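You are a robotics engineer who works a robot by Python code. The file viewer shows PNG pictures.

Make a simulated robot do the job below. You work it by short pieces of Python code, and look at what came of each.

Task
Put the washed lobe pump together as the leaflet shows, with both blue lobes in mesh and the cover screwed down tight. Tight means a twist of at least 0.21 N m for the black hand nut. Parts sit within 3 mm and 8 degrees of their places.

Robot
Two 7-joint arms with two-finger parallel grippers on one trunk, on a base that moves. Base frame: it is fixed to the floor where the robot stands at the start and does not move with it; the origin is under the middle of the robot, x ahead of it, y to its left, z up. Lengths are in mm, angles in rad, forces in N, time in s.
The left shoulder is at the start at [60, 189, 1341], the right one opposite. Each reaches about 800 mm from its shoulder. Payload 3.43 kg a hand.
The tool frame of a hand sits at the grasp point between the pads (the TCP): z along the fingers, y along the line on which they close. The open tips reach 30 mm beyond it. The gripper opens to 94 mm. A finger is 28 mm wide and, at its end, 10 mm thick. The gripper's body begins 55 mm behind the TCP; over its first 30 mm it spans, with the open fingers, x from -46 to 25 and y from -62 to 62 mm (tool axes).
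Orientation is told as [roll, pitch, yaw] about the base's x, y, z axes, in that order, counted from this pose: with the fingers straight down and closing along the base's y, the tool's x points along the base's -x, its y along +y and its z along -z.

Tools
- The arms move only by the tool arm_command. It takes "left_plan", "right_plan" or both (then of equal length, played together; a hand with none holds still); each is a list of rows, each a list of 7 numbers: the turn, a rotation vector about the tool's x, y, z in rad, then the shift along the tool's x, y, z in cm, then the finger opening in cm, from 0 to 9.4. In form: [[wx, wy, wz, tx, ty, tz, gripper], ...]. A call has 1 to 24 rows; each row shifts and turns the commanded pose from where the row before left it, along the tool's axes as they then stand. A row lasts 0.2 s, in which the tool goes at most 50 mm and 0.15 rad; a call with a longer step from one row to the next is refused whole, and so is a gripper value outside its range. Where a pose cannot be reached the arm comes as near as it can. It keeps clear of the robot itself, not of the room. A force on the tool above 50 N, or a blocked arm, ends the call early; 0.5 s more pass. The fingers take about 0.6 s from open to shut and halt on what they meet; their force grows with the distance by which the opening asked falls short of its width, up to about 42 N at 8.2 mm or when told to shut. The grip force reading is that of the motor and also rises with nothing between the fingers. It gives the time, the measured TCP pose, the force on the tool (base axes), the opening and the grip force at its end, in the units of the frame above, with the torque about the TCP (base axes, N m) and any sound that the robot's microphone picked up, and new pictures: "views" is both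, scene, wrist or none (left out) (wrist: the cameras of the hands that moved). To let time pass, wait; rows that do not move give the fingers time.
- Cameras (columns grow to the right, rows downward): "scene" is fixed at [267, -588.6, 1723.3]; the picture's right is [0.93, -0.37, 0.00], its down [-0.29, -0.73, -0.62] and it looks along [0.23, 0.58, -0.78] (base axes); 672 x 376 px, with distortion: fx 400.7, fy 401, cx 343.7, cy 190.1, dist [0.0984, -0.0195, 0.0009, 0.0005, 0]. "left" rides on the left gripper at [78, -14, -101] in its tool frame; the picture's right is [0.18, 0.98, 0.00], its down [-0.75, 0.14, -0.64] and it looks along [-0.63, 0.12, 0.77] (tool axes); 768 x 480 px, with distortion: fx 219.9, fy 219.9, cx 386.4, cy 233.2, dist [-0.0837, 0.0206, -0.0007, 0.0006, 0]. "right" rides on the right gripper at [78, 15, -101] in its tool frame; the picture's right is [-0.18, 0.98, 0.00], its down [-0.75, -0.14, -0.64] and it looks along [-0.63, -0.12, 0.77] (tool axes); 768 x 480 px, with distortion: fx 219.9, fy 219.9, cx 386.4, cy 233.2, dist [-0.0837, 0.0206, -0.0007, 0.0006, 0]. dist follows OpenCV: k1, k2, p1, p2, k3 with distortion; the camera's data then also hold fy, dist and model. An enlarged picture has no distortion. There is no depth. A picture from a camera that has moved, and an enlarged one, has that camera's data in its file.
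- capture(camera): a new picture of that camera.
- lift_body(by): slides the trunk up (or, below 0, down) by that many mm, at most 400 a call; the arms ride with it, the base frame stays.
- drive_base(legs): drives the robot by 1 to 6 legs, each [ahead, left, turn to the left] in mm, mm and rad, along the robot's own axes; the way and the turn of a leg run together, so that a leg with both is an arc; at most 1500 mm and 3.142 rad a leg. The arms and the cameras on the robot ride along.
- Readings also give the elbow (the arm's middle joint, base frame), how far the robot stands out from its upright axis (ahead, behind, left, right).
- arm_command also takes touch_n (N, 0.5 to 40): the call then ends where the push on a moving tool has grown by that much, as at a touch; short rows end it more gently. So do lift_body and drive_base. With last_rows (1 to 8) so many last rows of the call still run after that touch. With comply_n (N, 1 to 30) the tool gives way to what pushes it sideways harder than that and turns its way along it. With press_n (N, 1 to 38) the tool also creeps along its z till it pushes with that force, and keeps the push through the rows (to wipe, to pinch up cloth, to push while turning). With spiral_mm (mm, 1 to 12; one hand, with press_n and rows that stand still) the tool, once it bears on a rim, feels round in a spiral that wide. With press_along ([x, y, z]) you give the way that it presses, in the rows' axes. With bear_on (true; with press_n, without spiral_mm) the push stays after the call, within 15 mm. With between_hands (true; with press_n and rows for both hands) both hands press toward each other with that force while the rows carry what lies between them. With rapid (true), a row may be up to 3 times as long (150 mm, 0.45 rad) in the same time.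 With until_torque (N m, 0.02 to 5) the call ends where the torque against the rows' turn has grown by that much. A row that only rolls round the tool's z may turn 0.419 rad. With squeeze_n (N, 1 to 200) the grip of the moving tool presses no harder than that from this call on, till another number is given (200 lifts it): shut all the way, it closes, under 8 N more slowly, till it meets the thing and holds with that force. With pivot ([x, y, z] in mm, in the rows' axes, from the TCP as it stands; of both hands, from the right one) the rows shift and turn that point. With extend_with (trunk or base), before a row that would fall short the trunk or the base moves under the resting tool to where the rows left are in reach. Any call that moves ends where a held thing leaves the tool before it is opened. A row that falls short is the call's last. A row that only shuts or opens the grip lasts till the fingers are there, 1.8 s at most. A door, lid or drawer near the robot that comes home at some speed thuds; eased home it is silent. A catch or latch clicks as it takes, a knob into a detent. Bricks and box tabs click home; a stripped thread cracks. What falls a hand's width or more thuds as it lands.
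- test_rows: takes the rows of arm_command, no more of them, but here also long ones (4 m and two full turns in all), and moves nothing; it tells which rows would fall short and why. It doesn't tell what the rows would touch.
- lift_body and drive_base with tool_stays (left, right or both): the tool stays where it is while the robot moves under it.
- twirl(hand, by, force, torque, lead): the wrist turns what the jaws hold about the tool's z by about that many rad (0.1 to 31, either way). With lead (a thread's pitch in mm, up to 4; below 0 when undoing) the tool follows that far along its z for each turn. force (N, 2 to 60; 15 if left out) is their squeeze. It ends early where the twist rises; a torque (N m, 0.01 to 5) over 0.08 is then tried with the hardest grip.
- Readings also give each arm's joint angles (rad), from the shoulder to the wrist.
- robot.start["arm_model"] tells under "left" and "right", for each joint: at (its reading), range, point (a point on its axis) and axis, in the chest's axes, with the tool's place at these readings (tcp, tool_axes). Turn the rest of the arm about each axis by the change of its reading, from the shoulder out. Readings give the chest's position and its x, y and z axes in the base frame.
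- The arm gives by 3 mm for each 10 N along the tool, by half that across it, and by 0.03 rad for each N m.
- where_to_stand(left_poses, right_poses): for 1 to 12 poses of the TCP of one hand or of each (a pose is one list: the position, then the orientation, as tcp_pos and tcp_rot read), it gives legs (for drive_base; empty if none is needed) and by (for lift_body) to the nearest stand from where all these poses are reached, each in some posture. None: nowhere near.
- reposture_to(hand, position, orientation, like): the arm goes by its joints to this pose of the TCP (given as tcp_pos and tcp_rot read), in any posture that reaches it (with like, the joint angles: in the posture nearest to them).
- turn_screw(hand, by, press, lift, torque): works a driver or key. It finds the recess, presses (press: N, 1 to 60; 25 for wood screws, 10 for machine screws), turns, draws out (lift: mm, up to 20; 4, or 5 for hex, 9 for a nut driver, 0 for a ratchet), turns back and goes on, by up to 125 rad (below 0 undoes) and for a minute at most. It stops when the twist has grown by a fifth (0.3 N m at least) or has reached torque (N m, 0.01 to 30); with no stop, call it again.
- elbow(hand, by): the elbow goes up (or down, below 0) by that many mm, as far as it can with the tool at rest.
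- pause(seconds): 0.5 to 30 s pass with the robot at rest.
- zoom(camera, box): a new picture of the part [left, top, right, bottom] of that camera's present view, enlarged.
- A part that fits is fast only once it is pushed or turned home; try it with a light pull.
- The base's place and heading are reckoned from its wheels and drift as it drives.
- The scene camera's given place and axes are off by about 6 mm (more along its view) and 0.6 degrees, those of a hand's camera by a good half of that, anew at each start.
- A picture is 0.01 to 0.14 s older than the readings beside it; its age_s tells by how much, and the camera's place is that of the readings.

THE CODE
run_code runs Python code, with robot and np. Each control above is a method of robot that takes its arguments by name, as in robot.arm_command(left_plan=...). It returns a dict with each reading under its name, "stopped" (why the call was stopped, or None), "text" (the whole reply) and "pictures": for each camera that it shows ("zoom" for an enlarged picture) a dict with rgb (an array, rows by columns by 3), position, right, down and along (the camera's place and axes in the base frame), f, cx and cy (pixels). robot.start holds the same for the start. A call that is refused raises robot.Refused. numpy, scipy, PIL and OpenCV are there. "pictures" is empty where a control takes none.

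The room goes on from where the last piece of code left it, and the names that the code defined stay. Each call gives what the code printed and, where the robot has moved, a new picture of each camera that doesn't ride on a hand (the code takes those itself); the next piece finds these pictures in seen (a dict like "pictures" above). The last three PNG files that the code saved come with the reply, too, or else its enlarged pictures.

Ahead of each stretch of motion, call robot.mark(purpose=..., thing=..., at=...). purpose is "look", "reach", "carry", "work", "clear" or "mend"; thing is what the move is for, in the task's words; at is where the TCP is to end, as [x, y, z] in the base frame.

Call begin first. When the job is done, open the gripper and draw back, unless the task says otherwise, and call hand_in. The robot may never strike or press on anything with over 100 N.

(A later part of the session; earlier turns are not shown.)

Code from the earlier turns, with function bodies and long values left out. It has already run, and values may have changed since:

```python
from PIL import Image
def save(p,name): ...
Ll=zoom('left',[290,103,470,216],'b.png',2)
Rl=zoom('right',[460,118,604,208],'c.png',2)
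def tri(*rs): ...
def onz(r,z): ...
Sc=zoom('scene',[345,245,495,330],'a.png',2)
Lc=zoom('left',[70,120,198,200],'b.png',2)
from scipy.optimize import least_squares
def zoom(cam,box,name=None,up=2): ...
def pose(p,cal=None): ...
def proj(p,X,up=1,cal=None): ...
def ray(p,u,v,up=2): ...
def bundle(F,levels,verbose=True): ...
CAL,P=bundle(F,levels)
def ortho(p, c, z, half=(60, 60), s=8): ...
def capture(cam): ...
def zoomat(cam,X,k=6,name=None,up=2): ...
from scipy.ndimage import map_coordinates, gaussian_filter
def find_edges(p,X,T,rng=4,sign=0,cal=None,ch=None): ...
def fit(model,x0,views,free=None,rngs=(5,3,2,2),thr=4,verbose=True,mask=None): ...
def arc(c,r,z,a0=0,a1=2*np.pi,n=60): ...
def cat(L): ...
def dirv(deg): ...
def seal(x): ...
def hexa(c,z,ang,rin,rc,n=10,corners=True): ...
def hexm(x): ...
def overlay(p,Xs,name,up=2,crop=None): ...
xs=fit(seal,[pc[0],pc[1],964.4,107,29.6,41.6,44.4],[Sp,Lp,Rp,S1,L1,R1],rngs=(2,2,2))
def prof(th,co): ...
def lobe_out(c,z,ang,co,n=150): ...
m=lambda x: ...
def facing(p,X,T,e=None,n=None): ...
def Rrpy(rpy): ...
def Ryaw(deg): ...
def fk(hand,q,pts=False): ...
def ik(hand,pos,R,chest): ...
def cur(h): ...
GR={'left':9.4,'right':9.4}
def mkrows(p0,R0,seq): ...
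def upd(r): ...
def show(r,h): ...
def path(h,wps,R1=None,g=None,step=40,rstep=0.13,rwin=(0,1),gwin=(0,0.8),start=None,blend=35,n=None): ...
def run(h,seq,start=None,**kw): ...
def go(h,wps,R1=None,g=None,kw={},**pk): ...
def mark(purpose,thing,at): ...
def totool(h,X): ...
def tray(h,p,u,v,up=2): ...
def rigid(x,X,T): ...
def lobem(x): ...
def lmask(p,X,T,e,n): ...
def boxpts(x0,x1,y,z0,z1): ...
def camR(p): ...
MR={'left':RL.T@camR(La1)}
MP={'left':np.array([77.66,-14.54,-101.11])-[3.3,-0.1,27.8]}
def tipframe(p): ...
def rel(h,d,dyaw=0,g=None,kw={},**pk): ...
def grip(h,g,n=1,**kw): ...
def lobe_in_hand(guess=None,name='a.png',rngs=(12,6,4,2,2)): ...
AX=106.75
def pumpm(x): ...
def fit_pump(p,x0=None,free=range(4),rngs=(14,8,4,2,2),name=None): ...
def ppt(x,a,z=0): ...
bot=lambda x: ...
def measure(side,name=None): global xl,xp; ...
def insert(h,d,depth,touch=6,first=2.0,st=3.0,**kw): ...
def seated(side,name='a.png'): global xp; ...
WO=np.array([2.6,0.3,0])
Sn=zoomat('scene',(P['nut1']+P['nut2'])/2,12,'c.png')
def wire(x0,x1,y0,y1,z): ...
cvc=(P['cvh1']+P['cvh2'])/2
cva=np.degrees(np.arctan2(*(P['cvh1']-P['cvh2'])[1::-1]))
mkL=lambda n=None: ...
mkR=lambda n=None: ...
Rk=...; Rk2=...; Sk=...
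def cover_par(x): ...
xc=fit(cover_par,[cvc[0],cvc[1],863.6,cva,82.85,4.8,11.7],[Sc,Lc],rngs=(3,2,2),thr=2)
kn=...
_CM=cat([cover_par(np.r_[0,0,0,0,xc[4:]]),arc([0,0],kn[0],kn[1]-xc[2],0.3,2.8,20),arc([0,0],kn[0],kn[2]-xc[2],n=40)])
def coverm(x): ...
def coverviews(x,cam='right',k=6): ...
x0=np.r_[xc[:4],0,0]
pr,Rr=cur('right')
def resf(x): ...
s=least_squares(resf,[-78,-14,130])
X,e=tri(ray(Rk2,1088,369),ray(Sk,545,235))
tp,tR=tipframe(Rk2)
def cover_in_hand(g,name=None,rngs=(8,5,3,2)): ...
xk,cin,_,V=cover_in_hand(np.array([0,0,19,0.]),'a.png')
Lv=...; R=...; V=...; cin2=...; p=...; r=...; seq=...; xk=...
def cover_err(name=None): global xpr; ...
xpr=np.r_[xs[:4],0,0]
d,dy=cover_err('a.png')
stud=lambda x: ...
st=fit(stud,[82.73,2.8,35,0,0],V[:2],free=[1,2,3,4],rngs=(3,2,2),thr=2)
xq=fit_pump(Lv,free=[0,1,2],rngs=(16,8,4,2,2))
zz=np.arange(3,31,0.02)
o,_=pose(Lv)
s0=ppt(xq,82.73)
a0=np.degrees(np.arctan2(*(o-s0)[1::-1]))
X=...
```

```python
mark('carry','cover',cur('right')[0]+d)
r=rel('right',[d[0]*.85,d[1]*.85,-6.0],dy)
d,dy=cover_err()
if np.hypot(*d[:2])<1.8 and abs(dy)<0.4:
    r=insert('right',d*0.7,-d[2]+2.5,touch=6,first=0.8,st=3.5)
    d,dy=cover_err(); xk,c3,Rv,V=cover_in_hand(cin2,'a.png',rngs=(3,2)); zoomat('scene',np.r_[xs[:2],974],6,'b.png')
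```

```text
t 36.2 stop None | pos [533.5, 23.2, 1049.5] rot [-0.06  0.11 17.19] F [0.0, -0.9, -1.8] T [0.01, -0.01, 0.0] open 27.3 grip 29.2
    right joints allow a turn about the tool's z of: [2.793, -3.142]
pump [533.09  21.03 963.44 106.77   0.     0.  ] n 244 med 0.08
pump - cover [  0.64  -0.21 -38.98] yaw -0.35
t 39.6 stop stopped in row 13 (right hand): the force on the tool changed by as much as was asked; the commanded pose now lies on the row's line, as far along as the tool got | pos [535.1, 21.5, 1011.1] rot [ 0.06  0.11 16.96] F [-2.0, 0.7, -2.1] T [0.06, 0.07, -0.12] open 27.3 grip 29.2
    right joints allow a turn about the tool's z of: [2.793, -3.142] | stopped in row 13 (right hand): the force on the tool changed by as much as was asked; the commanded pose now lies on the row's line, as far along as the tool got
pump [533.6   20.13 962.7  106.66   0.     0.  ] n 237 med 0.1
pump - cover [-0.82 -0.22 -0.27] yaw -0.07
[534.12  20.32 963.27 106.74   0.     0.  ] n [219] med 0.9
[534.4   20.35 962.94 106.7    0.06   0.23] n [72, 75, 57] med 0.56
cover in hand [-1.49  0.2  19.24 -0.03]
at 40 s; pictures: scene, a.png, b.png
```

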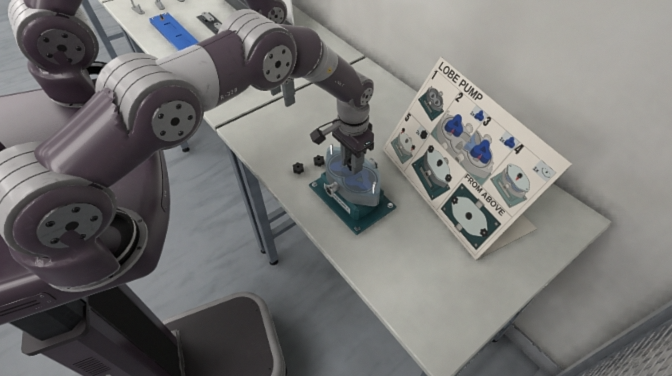

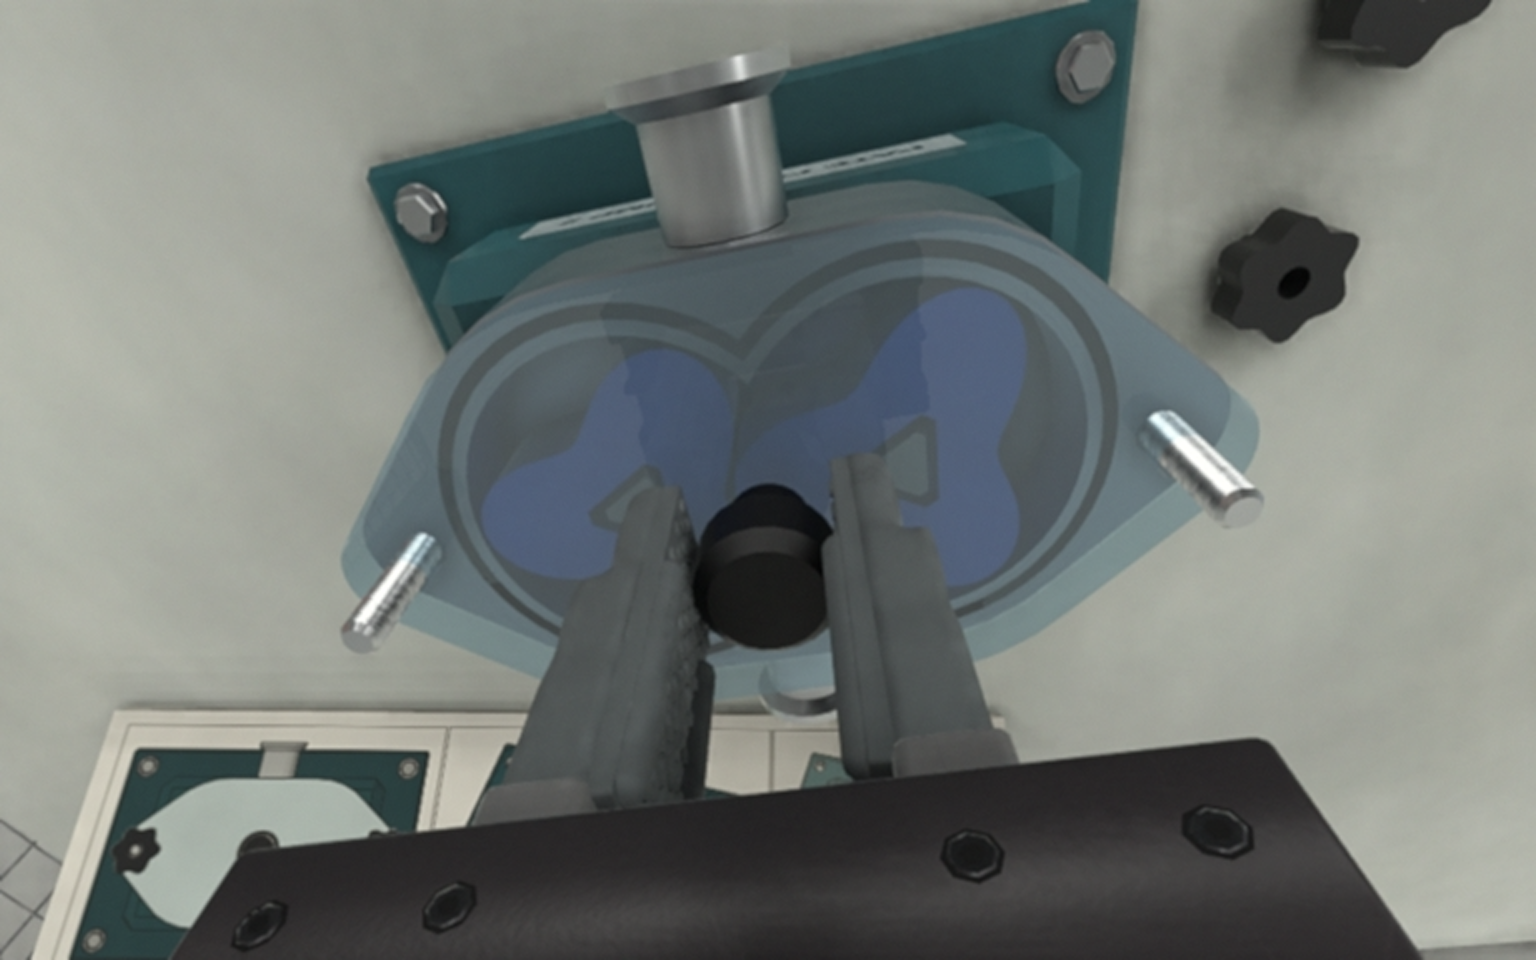

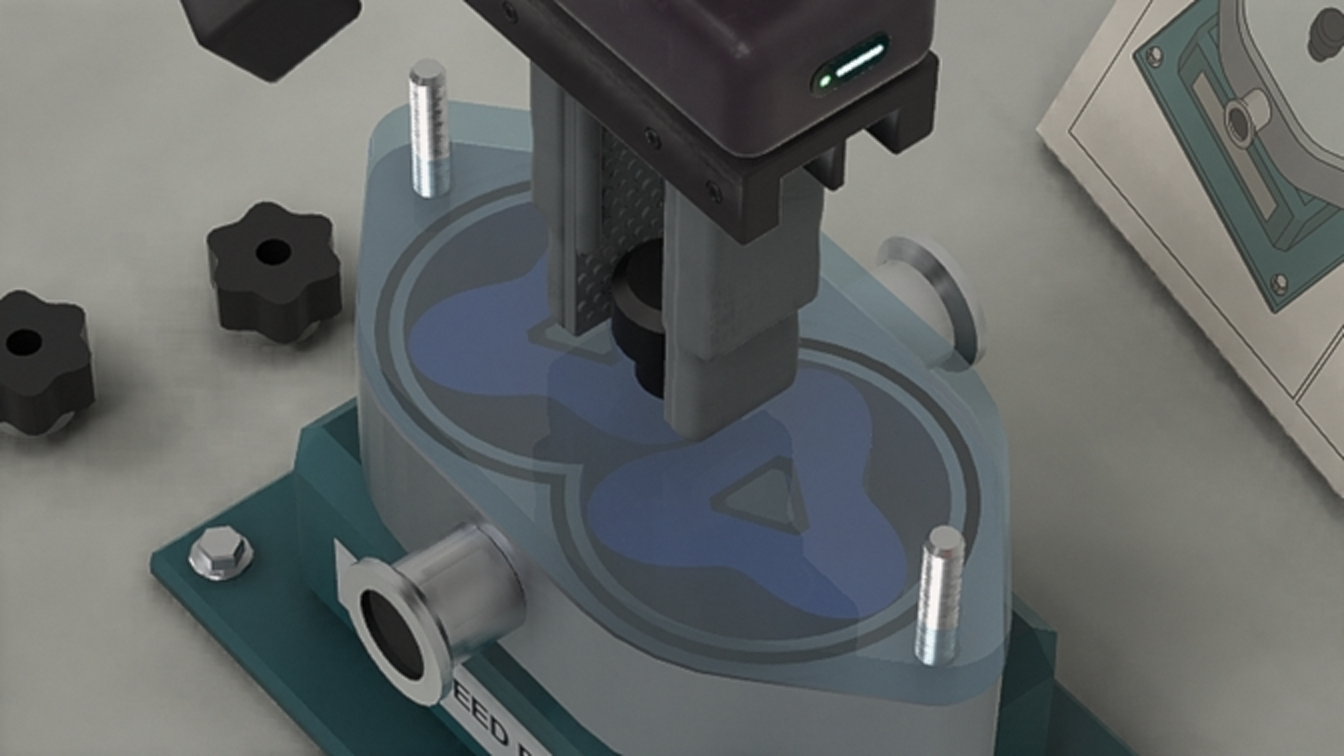

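```python
def star(c,z,ang,r0,r1,n=96): return lobe_out(c,z,ang,[r0,0,r1],n)
nt=lambda x: cat([star(x[:2],x[2],x[3],x[4],x[5]),arc(x[:2],x[6],x[2],n=24)])
n1=fit(nt,[*P['nut1'],19.5,15.1,1.6,4.2],[Sn,Ll,Rl],rngs=(3,2,2),thr=2); n2=fit(nt,[*P['nut2'],19.5,15.1,1.6,4.2],[Sn,Ll,Rl],rngs=(3,2,2),thr=2)
zb_=fit(lambda x: cat([star(n[:2],n[2]-x[0],n[3],n[4],n[5]) for n in(n1,n2)]),[15],[Sn,Ll,Rl],mask=facing)
for q in [(445,668),(400,659),(500,654)]:
    print([round(np.linalg.norm(onz(ray(Sn,*q),z)[:2]-n1[:2]),1) for z in (863.5,864.5,866)])
p,R=cur('right')
mark('clear','cover',[350,-80,1220])
r=run('right',[(p,R,3.8),(p+[0,0,2],R,4.6),(p+[0,0,16],R,5.0)]+[(a,b,5.0+min(2.0,0.3*i)) for i,(a,b,_) in enumerate(path('right',[p+[0,0,75],[350,-80,1220]],Ryaw(45),rwin=(0.15,1),start=(p+[0,0,16],R),blend=30))])
gN=np.r_[n2[:2],903]+WO
seq=path('left',[[gN[0],gN[1],1040],gN+[0,0,22]],Ryaw(n2[3]+60),5.0,rwin=(0,0.55),blend=35,step=30)
t=robot.test_rows(left_plan=mkrows(*cur('left'),seq))['text']; print(len(seq),t)
if 'every row' in t:
    mark('reach','first black hand nut',gN); r=run('left',seq); print(r['left_joint angles'])
    Ln=zoomat('left',n2[:3],3.5,'a.png'); zoomat('scene',[500,110,975],6,'b.png'); zoomat('right',[500,110,975],4,'c.png')
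```

```text
[428.2  161.78 885.72  18.13  15.15   1.7    4.24] n [120, 120, 106] med 0.16
[492.06 167.03 885.85  18.72  15.15   1.7    4.22] n [120, 120, 115] med 0.15
[13.98] n [81, 75, 85] med 0.23
[np.float64(10.5), np.float64(11.4), np.float64(12.7)]
[np.float64(10.4), np.float64(11.1), np.float64(12.2)]
[np.float64(10.8), np.float64(11.5), np.float64(12.7)]
t 43.3 stop None | pos [348.0, -84.2, 1219.1] rot [-0.57 -0.23 45.03] F [0.4, 0.4, 0.3] T [0.02, 0.03, 0.01] open 68.2 grip 0.0
    right joints allow a turn about the tool's z of: [3.316, -2.443]
17 every row is in reach
t 47.1 stop None | pos [495.7, 168.6, 924.0] rot [ 0.23  0.   78.95] F [-0.4, -0.1, 0.5] T [0.02, -0.02, 0.0] open 50.4 grip 0.0
    left joints allow a turn about the tool's z of: [4.363, -1.571]
[-0.045, 1.182, 0.361, 1.237, 0.0, 0.363, 1.424]
at 47 s; pictures: scene, a.png, b.png, c.png
```

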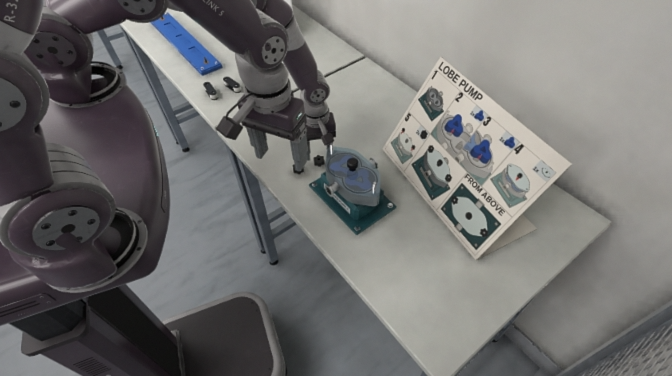

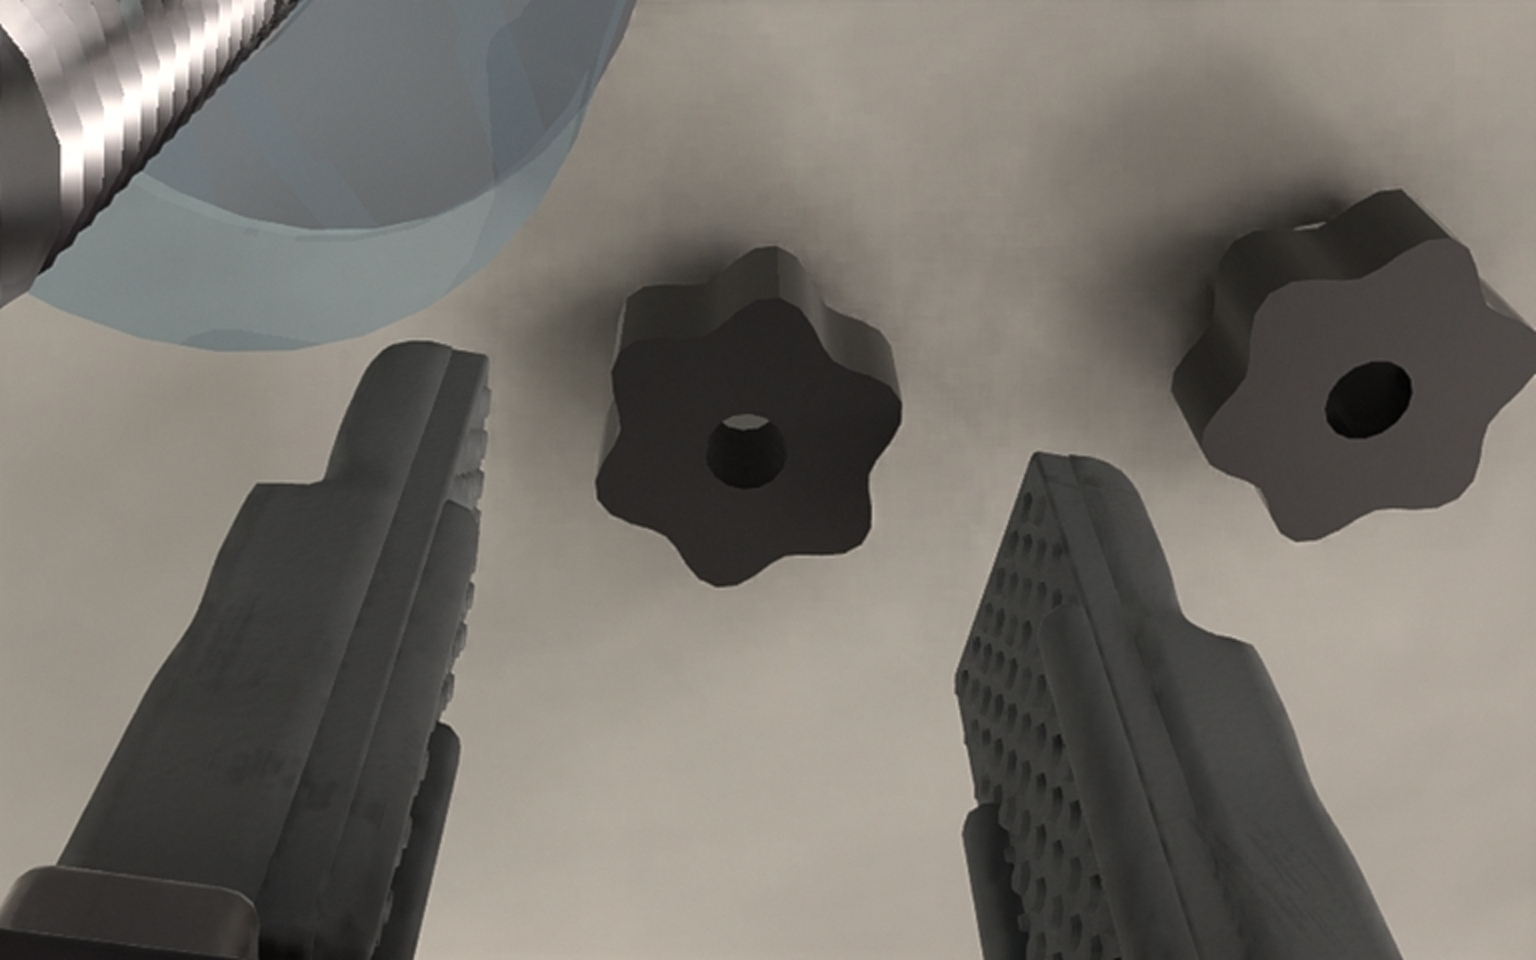

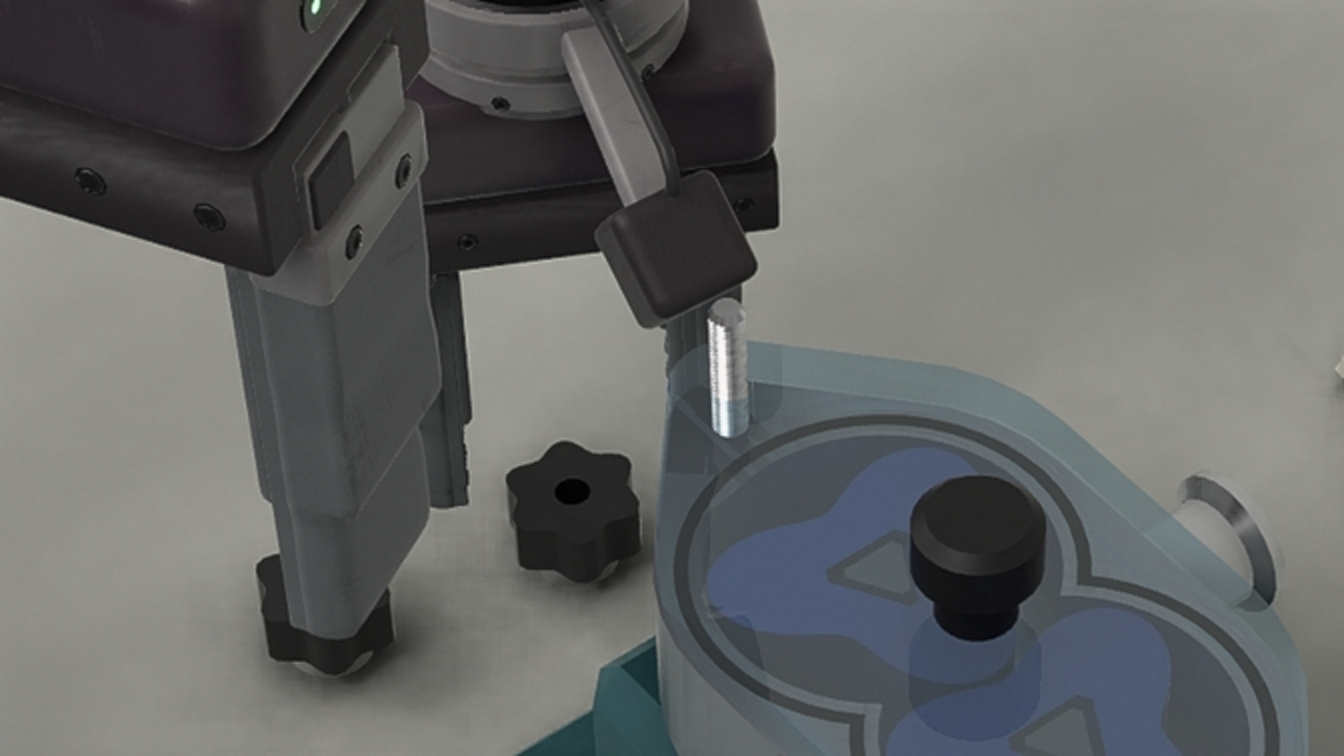

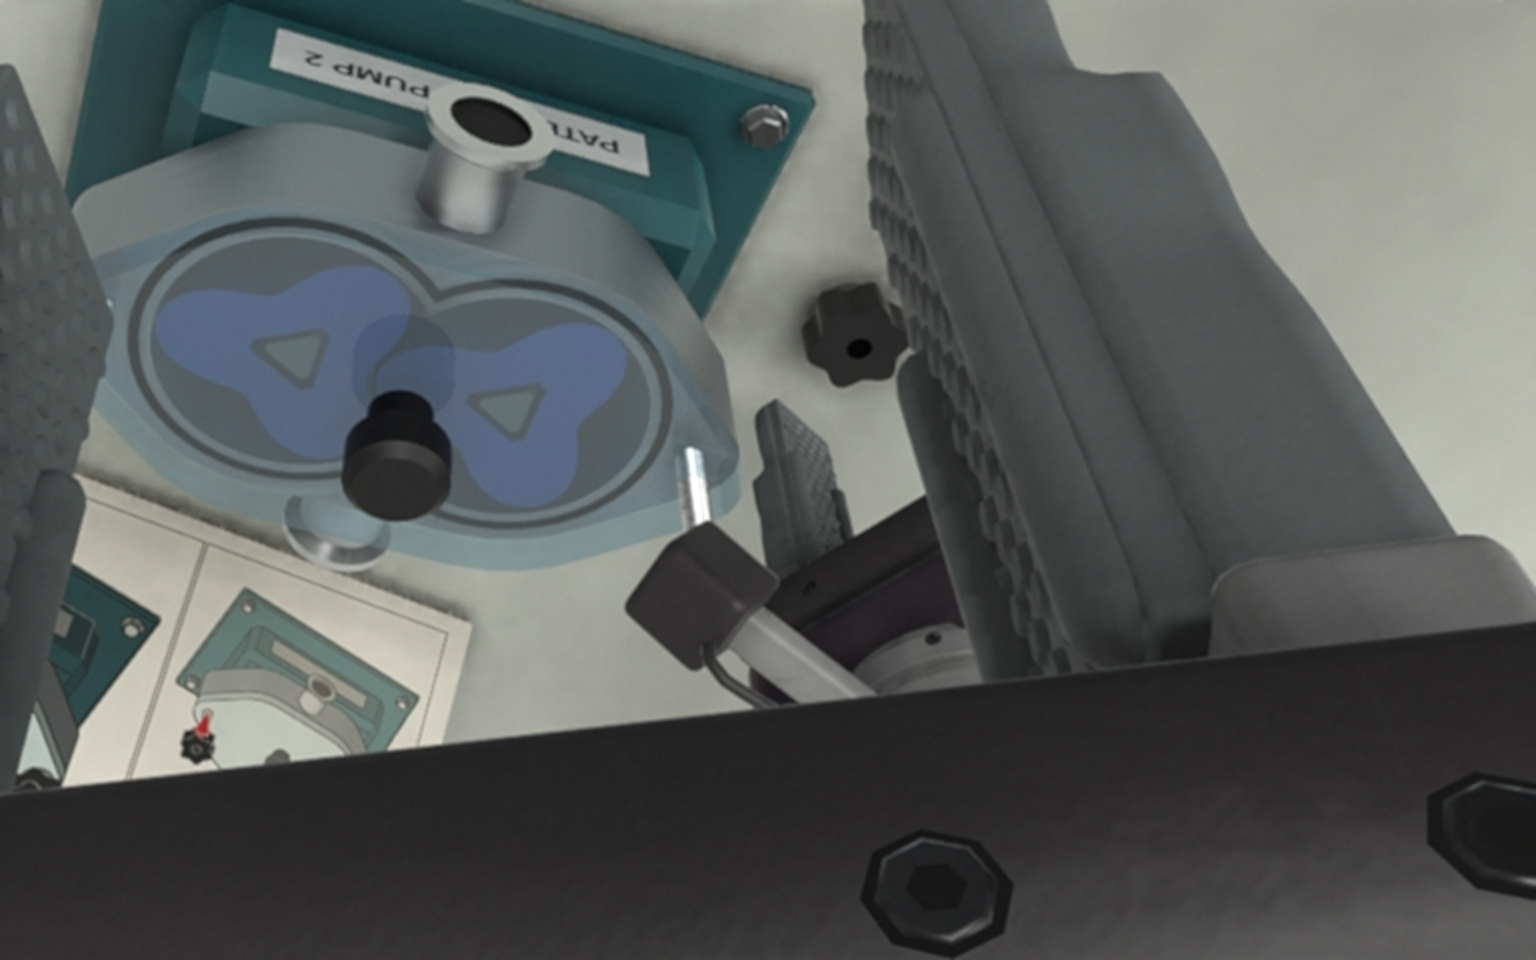

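```python
_NM=cat([nt(np.r_[0,0,0,0,15.15,1.7,4.22]),star([0,0],-14,0,15.15,1.7)]); NN=120
def nutm(x): return rigid(x,*_NM)
def nmask(p,X,T,e,n): m=facing(p,X,T); m[:NN]=True; return m
def fit_nut(p,x0,free=range(4),rngs=(24,12,6,3,2,2)):
    x=fit(nutm,x0,[p],free=[0,1],rngs=rngs[:2],mask=nmask,thr=2,verbose=False)
    return fit(nutm,x,[p],free=free,rngs=rngs[2:],mask=nmask,thr=1.5)
tp,tR=tipframe(Ln)
xn=fit_nut(Ln,np.r_[onz(ray(Ln,746,451),884),n2[3],0,0]); print('nut in tip frame',(xn[:3]-tp)@tR)
overlay(Ln,[nutm(xn)[0]],'a.png')
d=xn[:3]-[0,0,12]-tp; print(d)
o,Rc_=pose(Ln); sT=np.r_[xs[:2]+82.73*dirv(AX),xs[2]+36]+xn[:3]-n2[:3]
print('stud top in camera now',(sT-o)@Rc_,'after',(sT-o-d)@Rc_, 'cam z after',(o+d-xn[:3]+n2[:3])[2])
```

```text
[494.28 163.12 883.79  18.62   0.     0.  ] n [156] med 0.16
nut in tip frame [ 2.41  0.03 12.63]
[ -0.53  -2.34 -24.63]
stud top in camera now [-16.63 -11.23  26.75] after [-17.23   6.42   9.42] cam z after 1003.4668758767396
at 47 s; pictures: a.png
```

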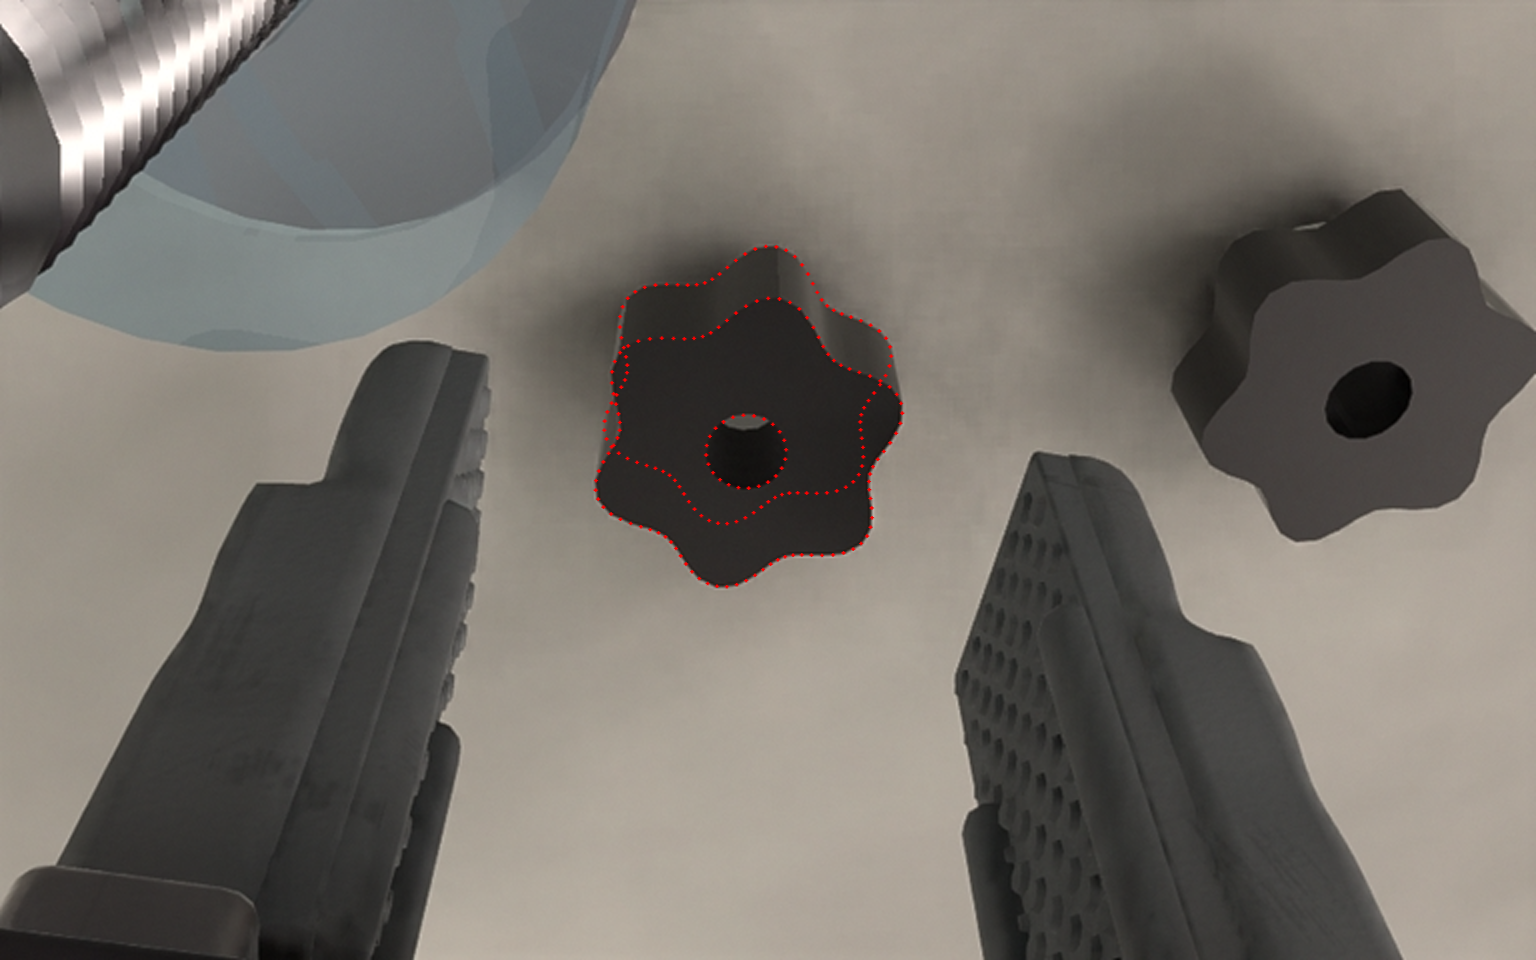

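```python
d=xn[:3]-[0,0,11]-tp
r=rel('left',d*[0.8,0.8,1],g=4.2,step=7,kw=dict(touch_n=5))
def nut_in_hand(h,g,name='a.png',rngs=(24,12,6,3,2,2),free=range(6)):
    f=capture(h); tp,tR=tipframe(f); a=np.degrees(np.arctan2(tR[1,0],tR[0,0]))
    c=tp+tR@np.array(g[:3]); p=zoomat(h,c-[0,0,10],4)
    x=fit_nut(p,np.r_[c,a+g[3],0,0],free=free,rngs=rngs)
    g=np.r_[(x[:3]-tp)@tR,x[3]-a]; print('nut in tip frame',g)
    if name: overlay(p,[nutm(x)[0]],name)
    return x,g,p
if not r['stopped']:
    xn,nin,_=nut_in_hand('left',[0,0,-11,0],free=range(4))
    r=upd(robot.arm_command(left_plan=[[0,0,0,float(nin[0])*.06,float(nin[1])*.06,0,3.6],[0,0,0,0,0,0,0]],squeeze_n=20)); GR['left']=0; show(r,'left')
    xn,nin,_=nut_in_hand('left',[0,0,nin[2],0])
```

```text
t 48.7 stop None | pos [494.3, 164.9, 901.2] rot [ 0.    0.17 78.84] F [1.1, 0.5, -0.2] T [0.0, 0.01, -0.02] open 42.5 grip 0.0
    left joints allow a turn about the tool's z of: [4.363, -1.571]
[ 494.31  163.12  884.48 -101.4     0.      0.  ] n [150] med 0.23
nut in tip frame [ -1.05  -0.76 -10.6   -0.39]
t 50.1 stop None | pos [494.3, 165.2, 901.4] rot [-0.29  0.34 78.72] F [0.9, 0.3, -0.3] T [0.0, 0.03, 0.02] open 32.0 grip 20.8
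    left joints allow a turn about the tool's z of: [4.363, -1.571]
[ 494.08  163.14  884.03 -101.41   -0.17   -0.16] n [151] med 0.24
nut in tip frame [ -1.2   -0.3  -10.45  -0.32]
at 50 s; pictures: scene, a.png
```

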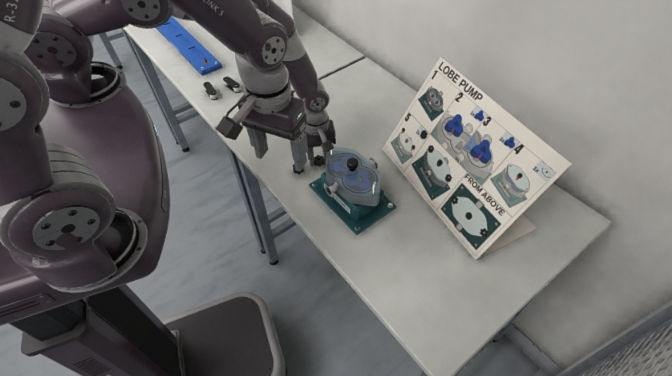

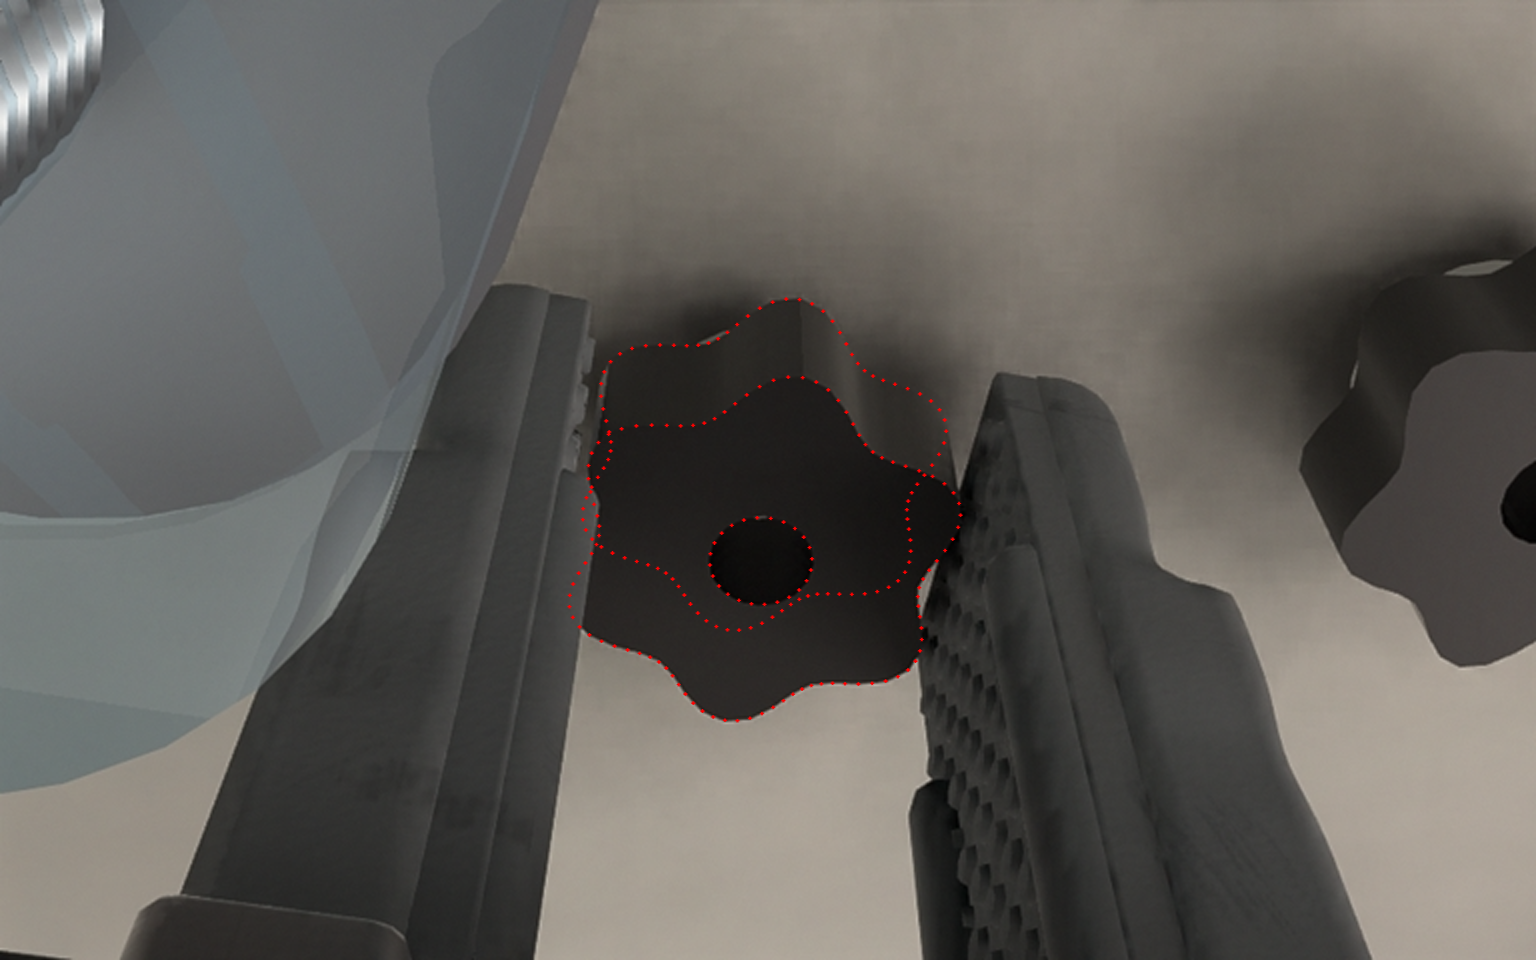

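```python
p,R=cur('left'); sL=np.r_[xs[:2]+82.73*dirv(AX),xs[2]+36]; sR=np.r_[xs[:2]-82.73*dirv(AX),xs[2]+36]
HN=21.8
tN=p+(sL+[0,0,HN+7]-n2[:3]); print(tN)
seq=path('left',[[p[0],p[1]+3,1066],[tN[0],tN[1],1066],tN],Ryaw(78.7),blend=28,step=30)
t=robot.test_rows(left_plan=mkrows(p,R,seq))['text']; print(len(seq),t)
def nut_err(h,side,nin,name='a.png',rngs=(14,8,4,2,2)):
    xn,g,pn=nut_in_hand(h,nin,None,rngs=(6,4,3,2,2))
    p=zoomat(h,ppt(XP[h],side*35),2); p['glass']=True
    XP[h]=fit_pump(p,XP[h],rngs=rngs)
    d=ppt(XP[h],side*82.73,36)-(xn[:3]-[0,0,HN]); print('stud top - nut bottom',d)
    if name: overlay(p,[pumpm(XP[h])[0],nutm(xn)[0][:NN],np.vstack([arc(ppt(XP[h],side*82.73),4,XP[h][2]+z,n=24)[0] for z in(0,12,36)])],name)
    return d,g
XP={'left':np.r_[xs[:3]+xn[:3]-n2[:3],xs[3],0,0],'right':xpr}
if 'every row' in t:
    mark('carry','first black hand nut',tN-[0,0,8]); r=run('left',seq); print(r['left_joint angles'])
    d,nin=nut_err('left',1,nin); Sn1=zoomat('scene',sL,12,'b.png'); Rn1=zoomat('right',sL,8,'c.png')
```

```text
[ 511.9   100.18 1044.81]
11 every row is in reach
t 52.8 stop None | pos [511.8, 100.0, 1047.0] rot [ 0.11 -0.34 78.9 ] F [0.1, -0.2, -0.1] T [0.0, 0.01, 0.0] open 32.1 grip 20.9
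    left joints allow a turn about the tool's z of: [4.538, -1.396]
[-0.199, 0.897, 0.318, 1.363, -0.014, 0.565, 1.587]
[ 511.37   97.51 1029.38 -101.39    0.56    0.02] n [141] med 0.24
nut in tip frame [ -1.22  -0.28 -10.4   -0.39]
pump [535.51  18.5  962.97 106.73   0.     0.  ] n 204 med 0.07
stud top - nut bottom [ 0.32  0.22 -8.62]
at 53 s; pictures: scene, a.png, b.png, c.png
```

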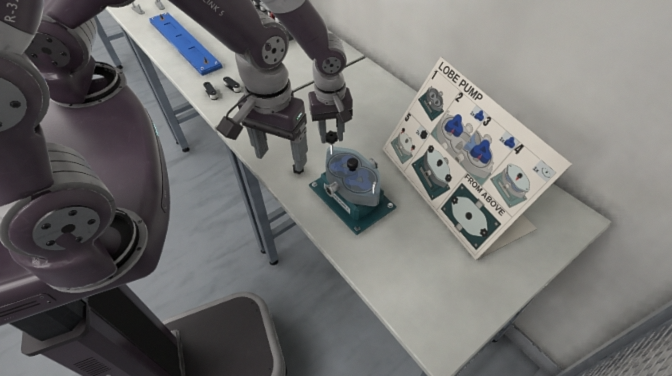

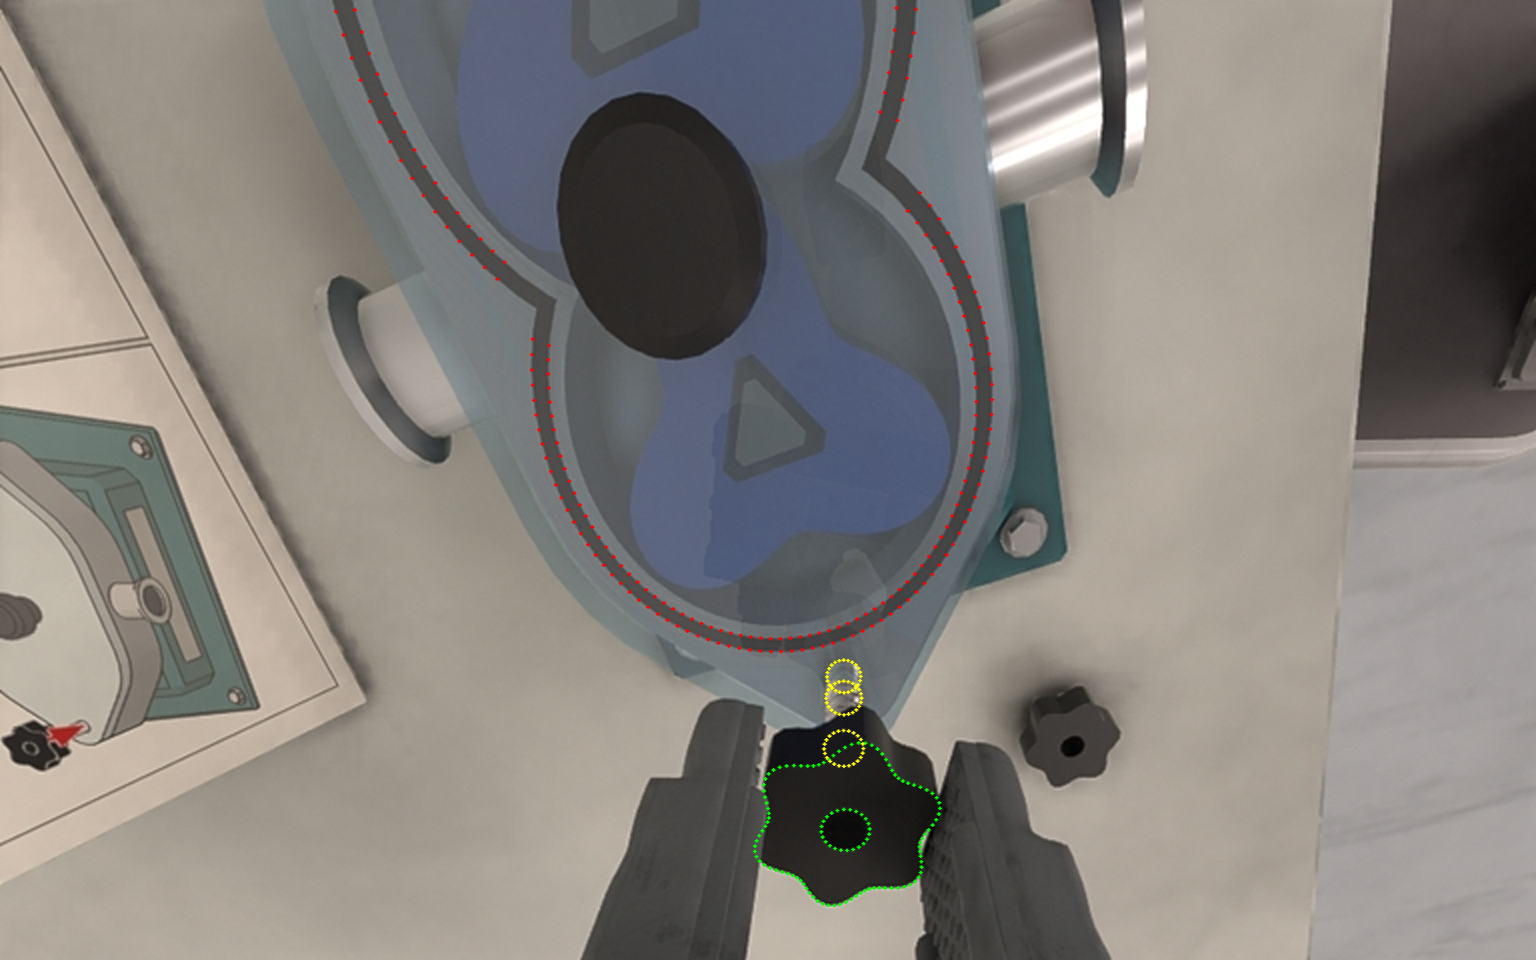

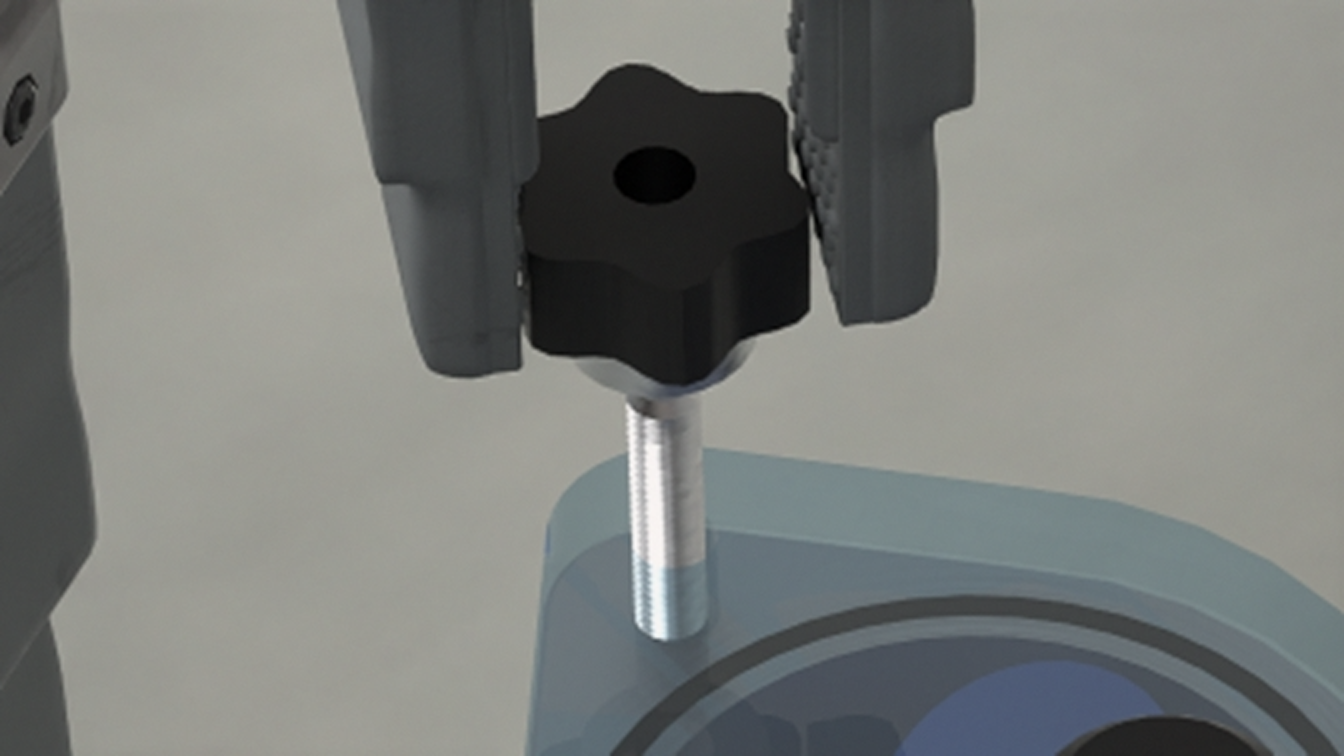

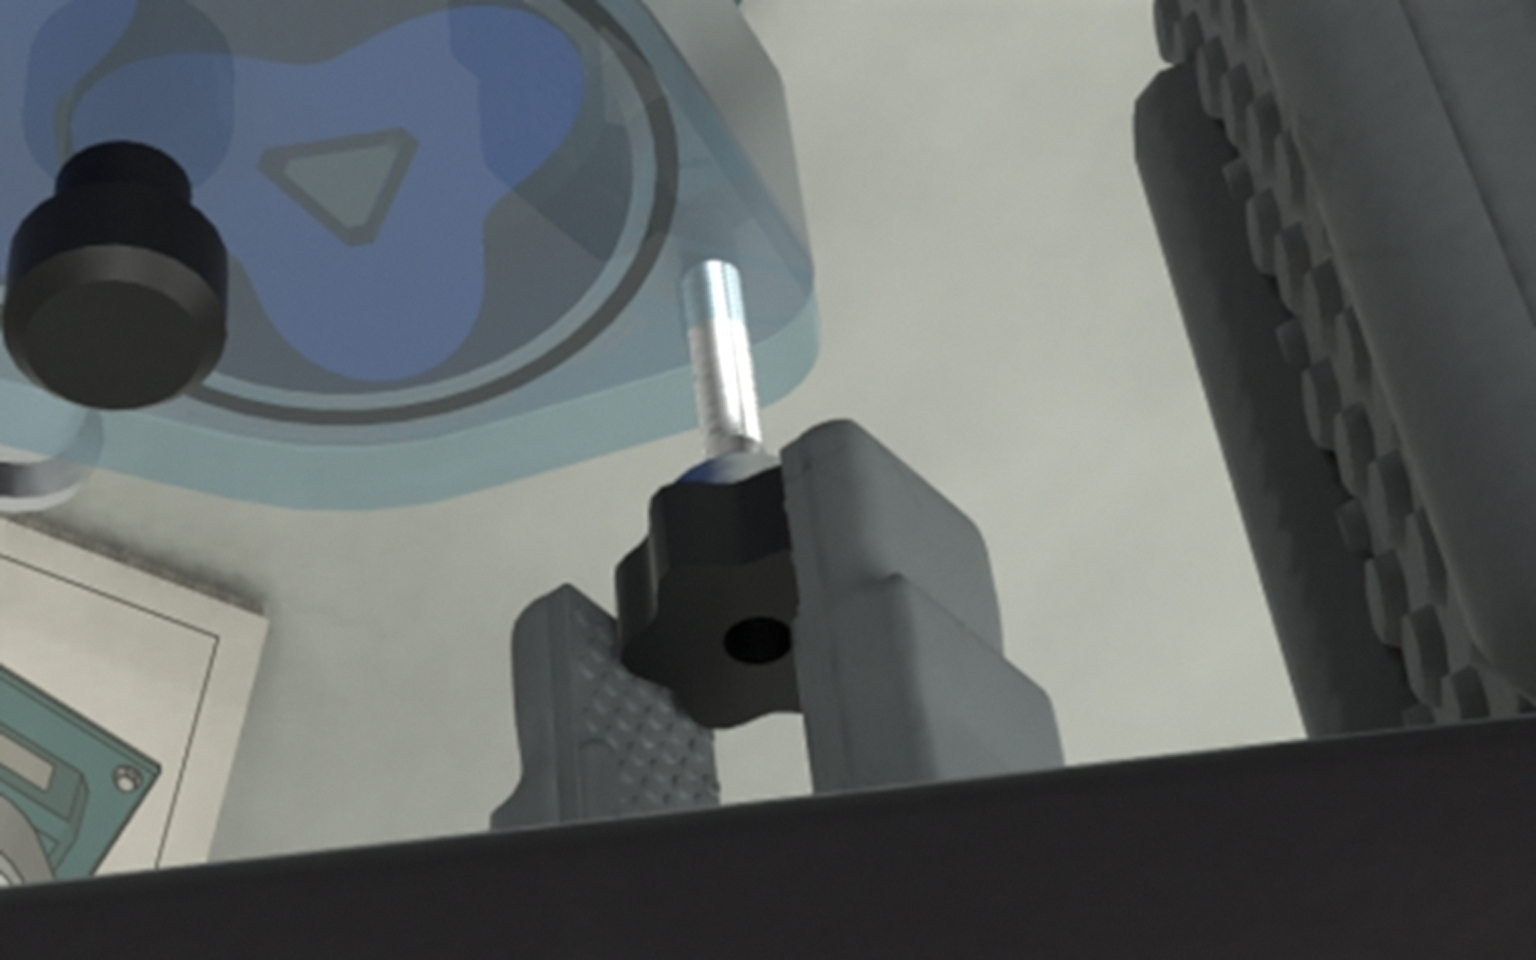

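```python
r=insert('left',d*0.7,-d[2]+25,touch=4,first=2,st=2.5)
d,nin=nut_err('left',1,nin); Sn1=zoomat('scene',sL,12,'b.png'); Rn1=zoomat('right',sL,8,'c.png')
```

```text
t 55.7 stop stopped in row 12 (left hand): the force on the tool changed by as much as was asked; the commanded pose now lies on the row's line, as far along as the tool got | pos [512.0, 100.4, 1019.7] rot [ 0.11 -0.34 78.9 ] F [0.3, -0.6, -0.2] T [-0.05, 0.09, -0.03] open 32.1 grip 19.8
    left joints allow a turn about the tool's z of: [4.538, -1.396] | stopped in row 12 (left hand): the force on the tool changed by as much as was asked; the commanded pose now lies on the row's line, as far along as the tool got
[ 511.04   97.79 1001.87 -101.47    0.16    0.19] n [152] med 0.24
nut in tip frame [ -1.13  -0.27 -10.23  -0.46]
pump [534.89  18.46 962.89 106.7    0.     0.  ] n 195 med 0.08
stud top - nut bottom [ 0.06 -0.09 18.82]
at 56 s; pictures: scene, a.png, b.png, c.png
```

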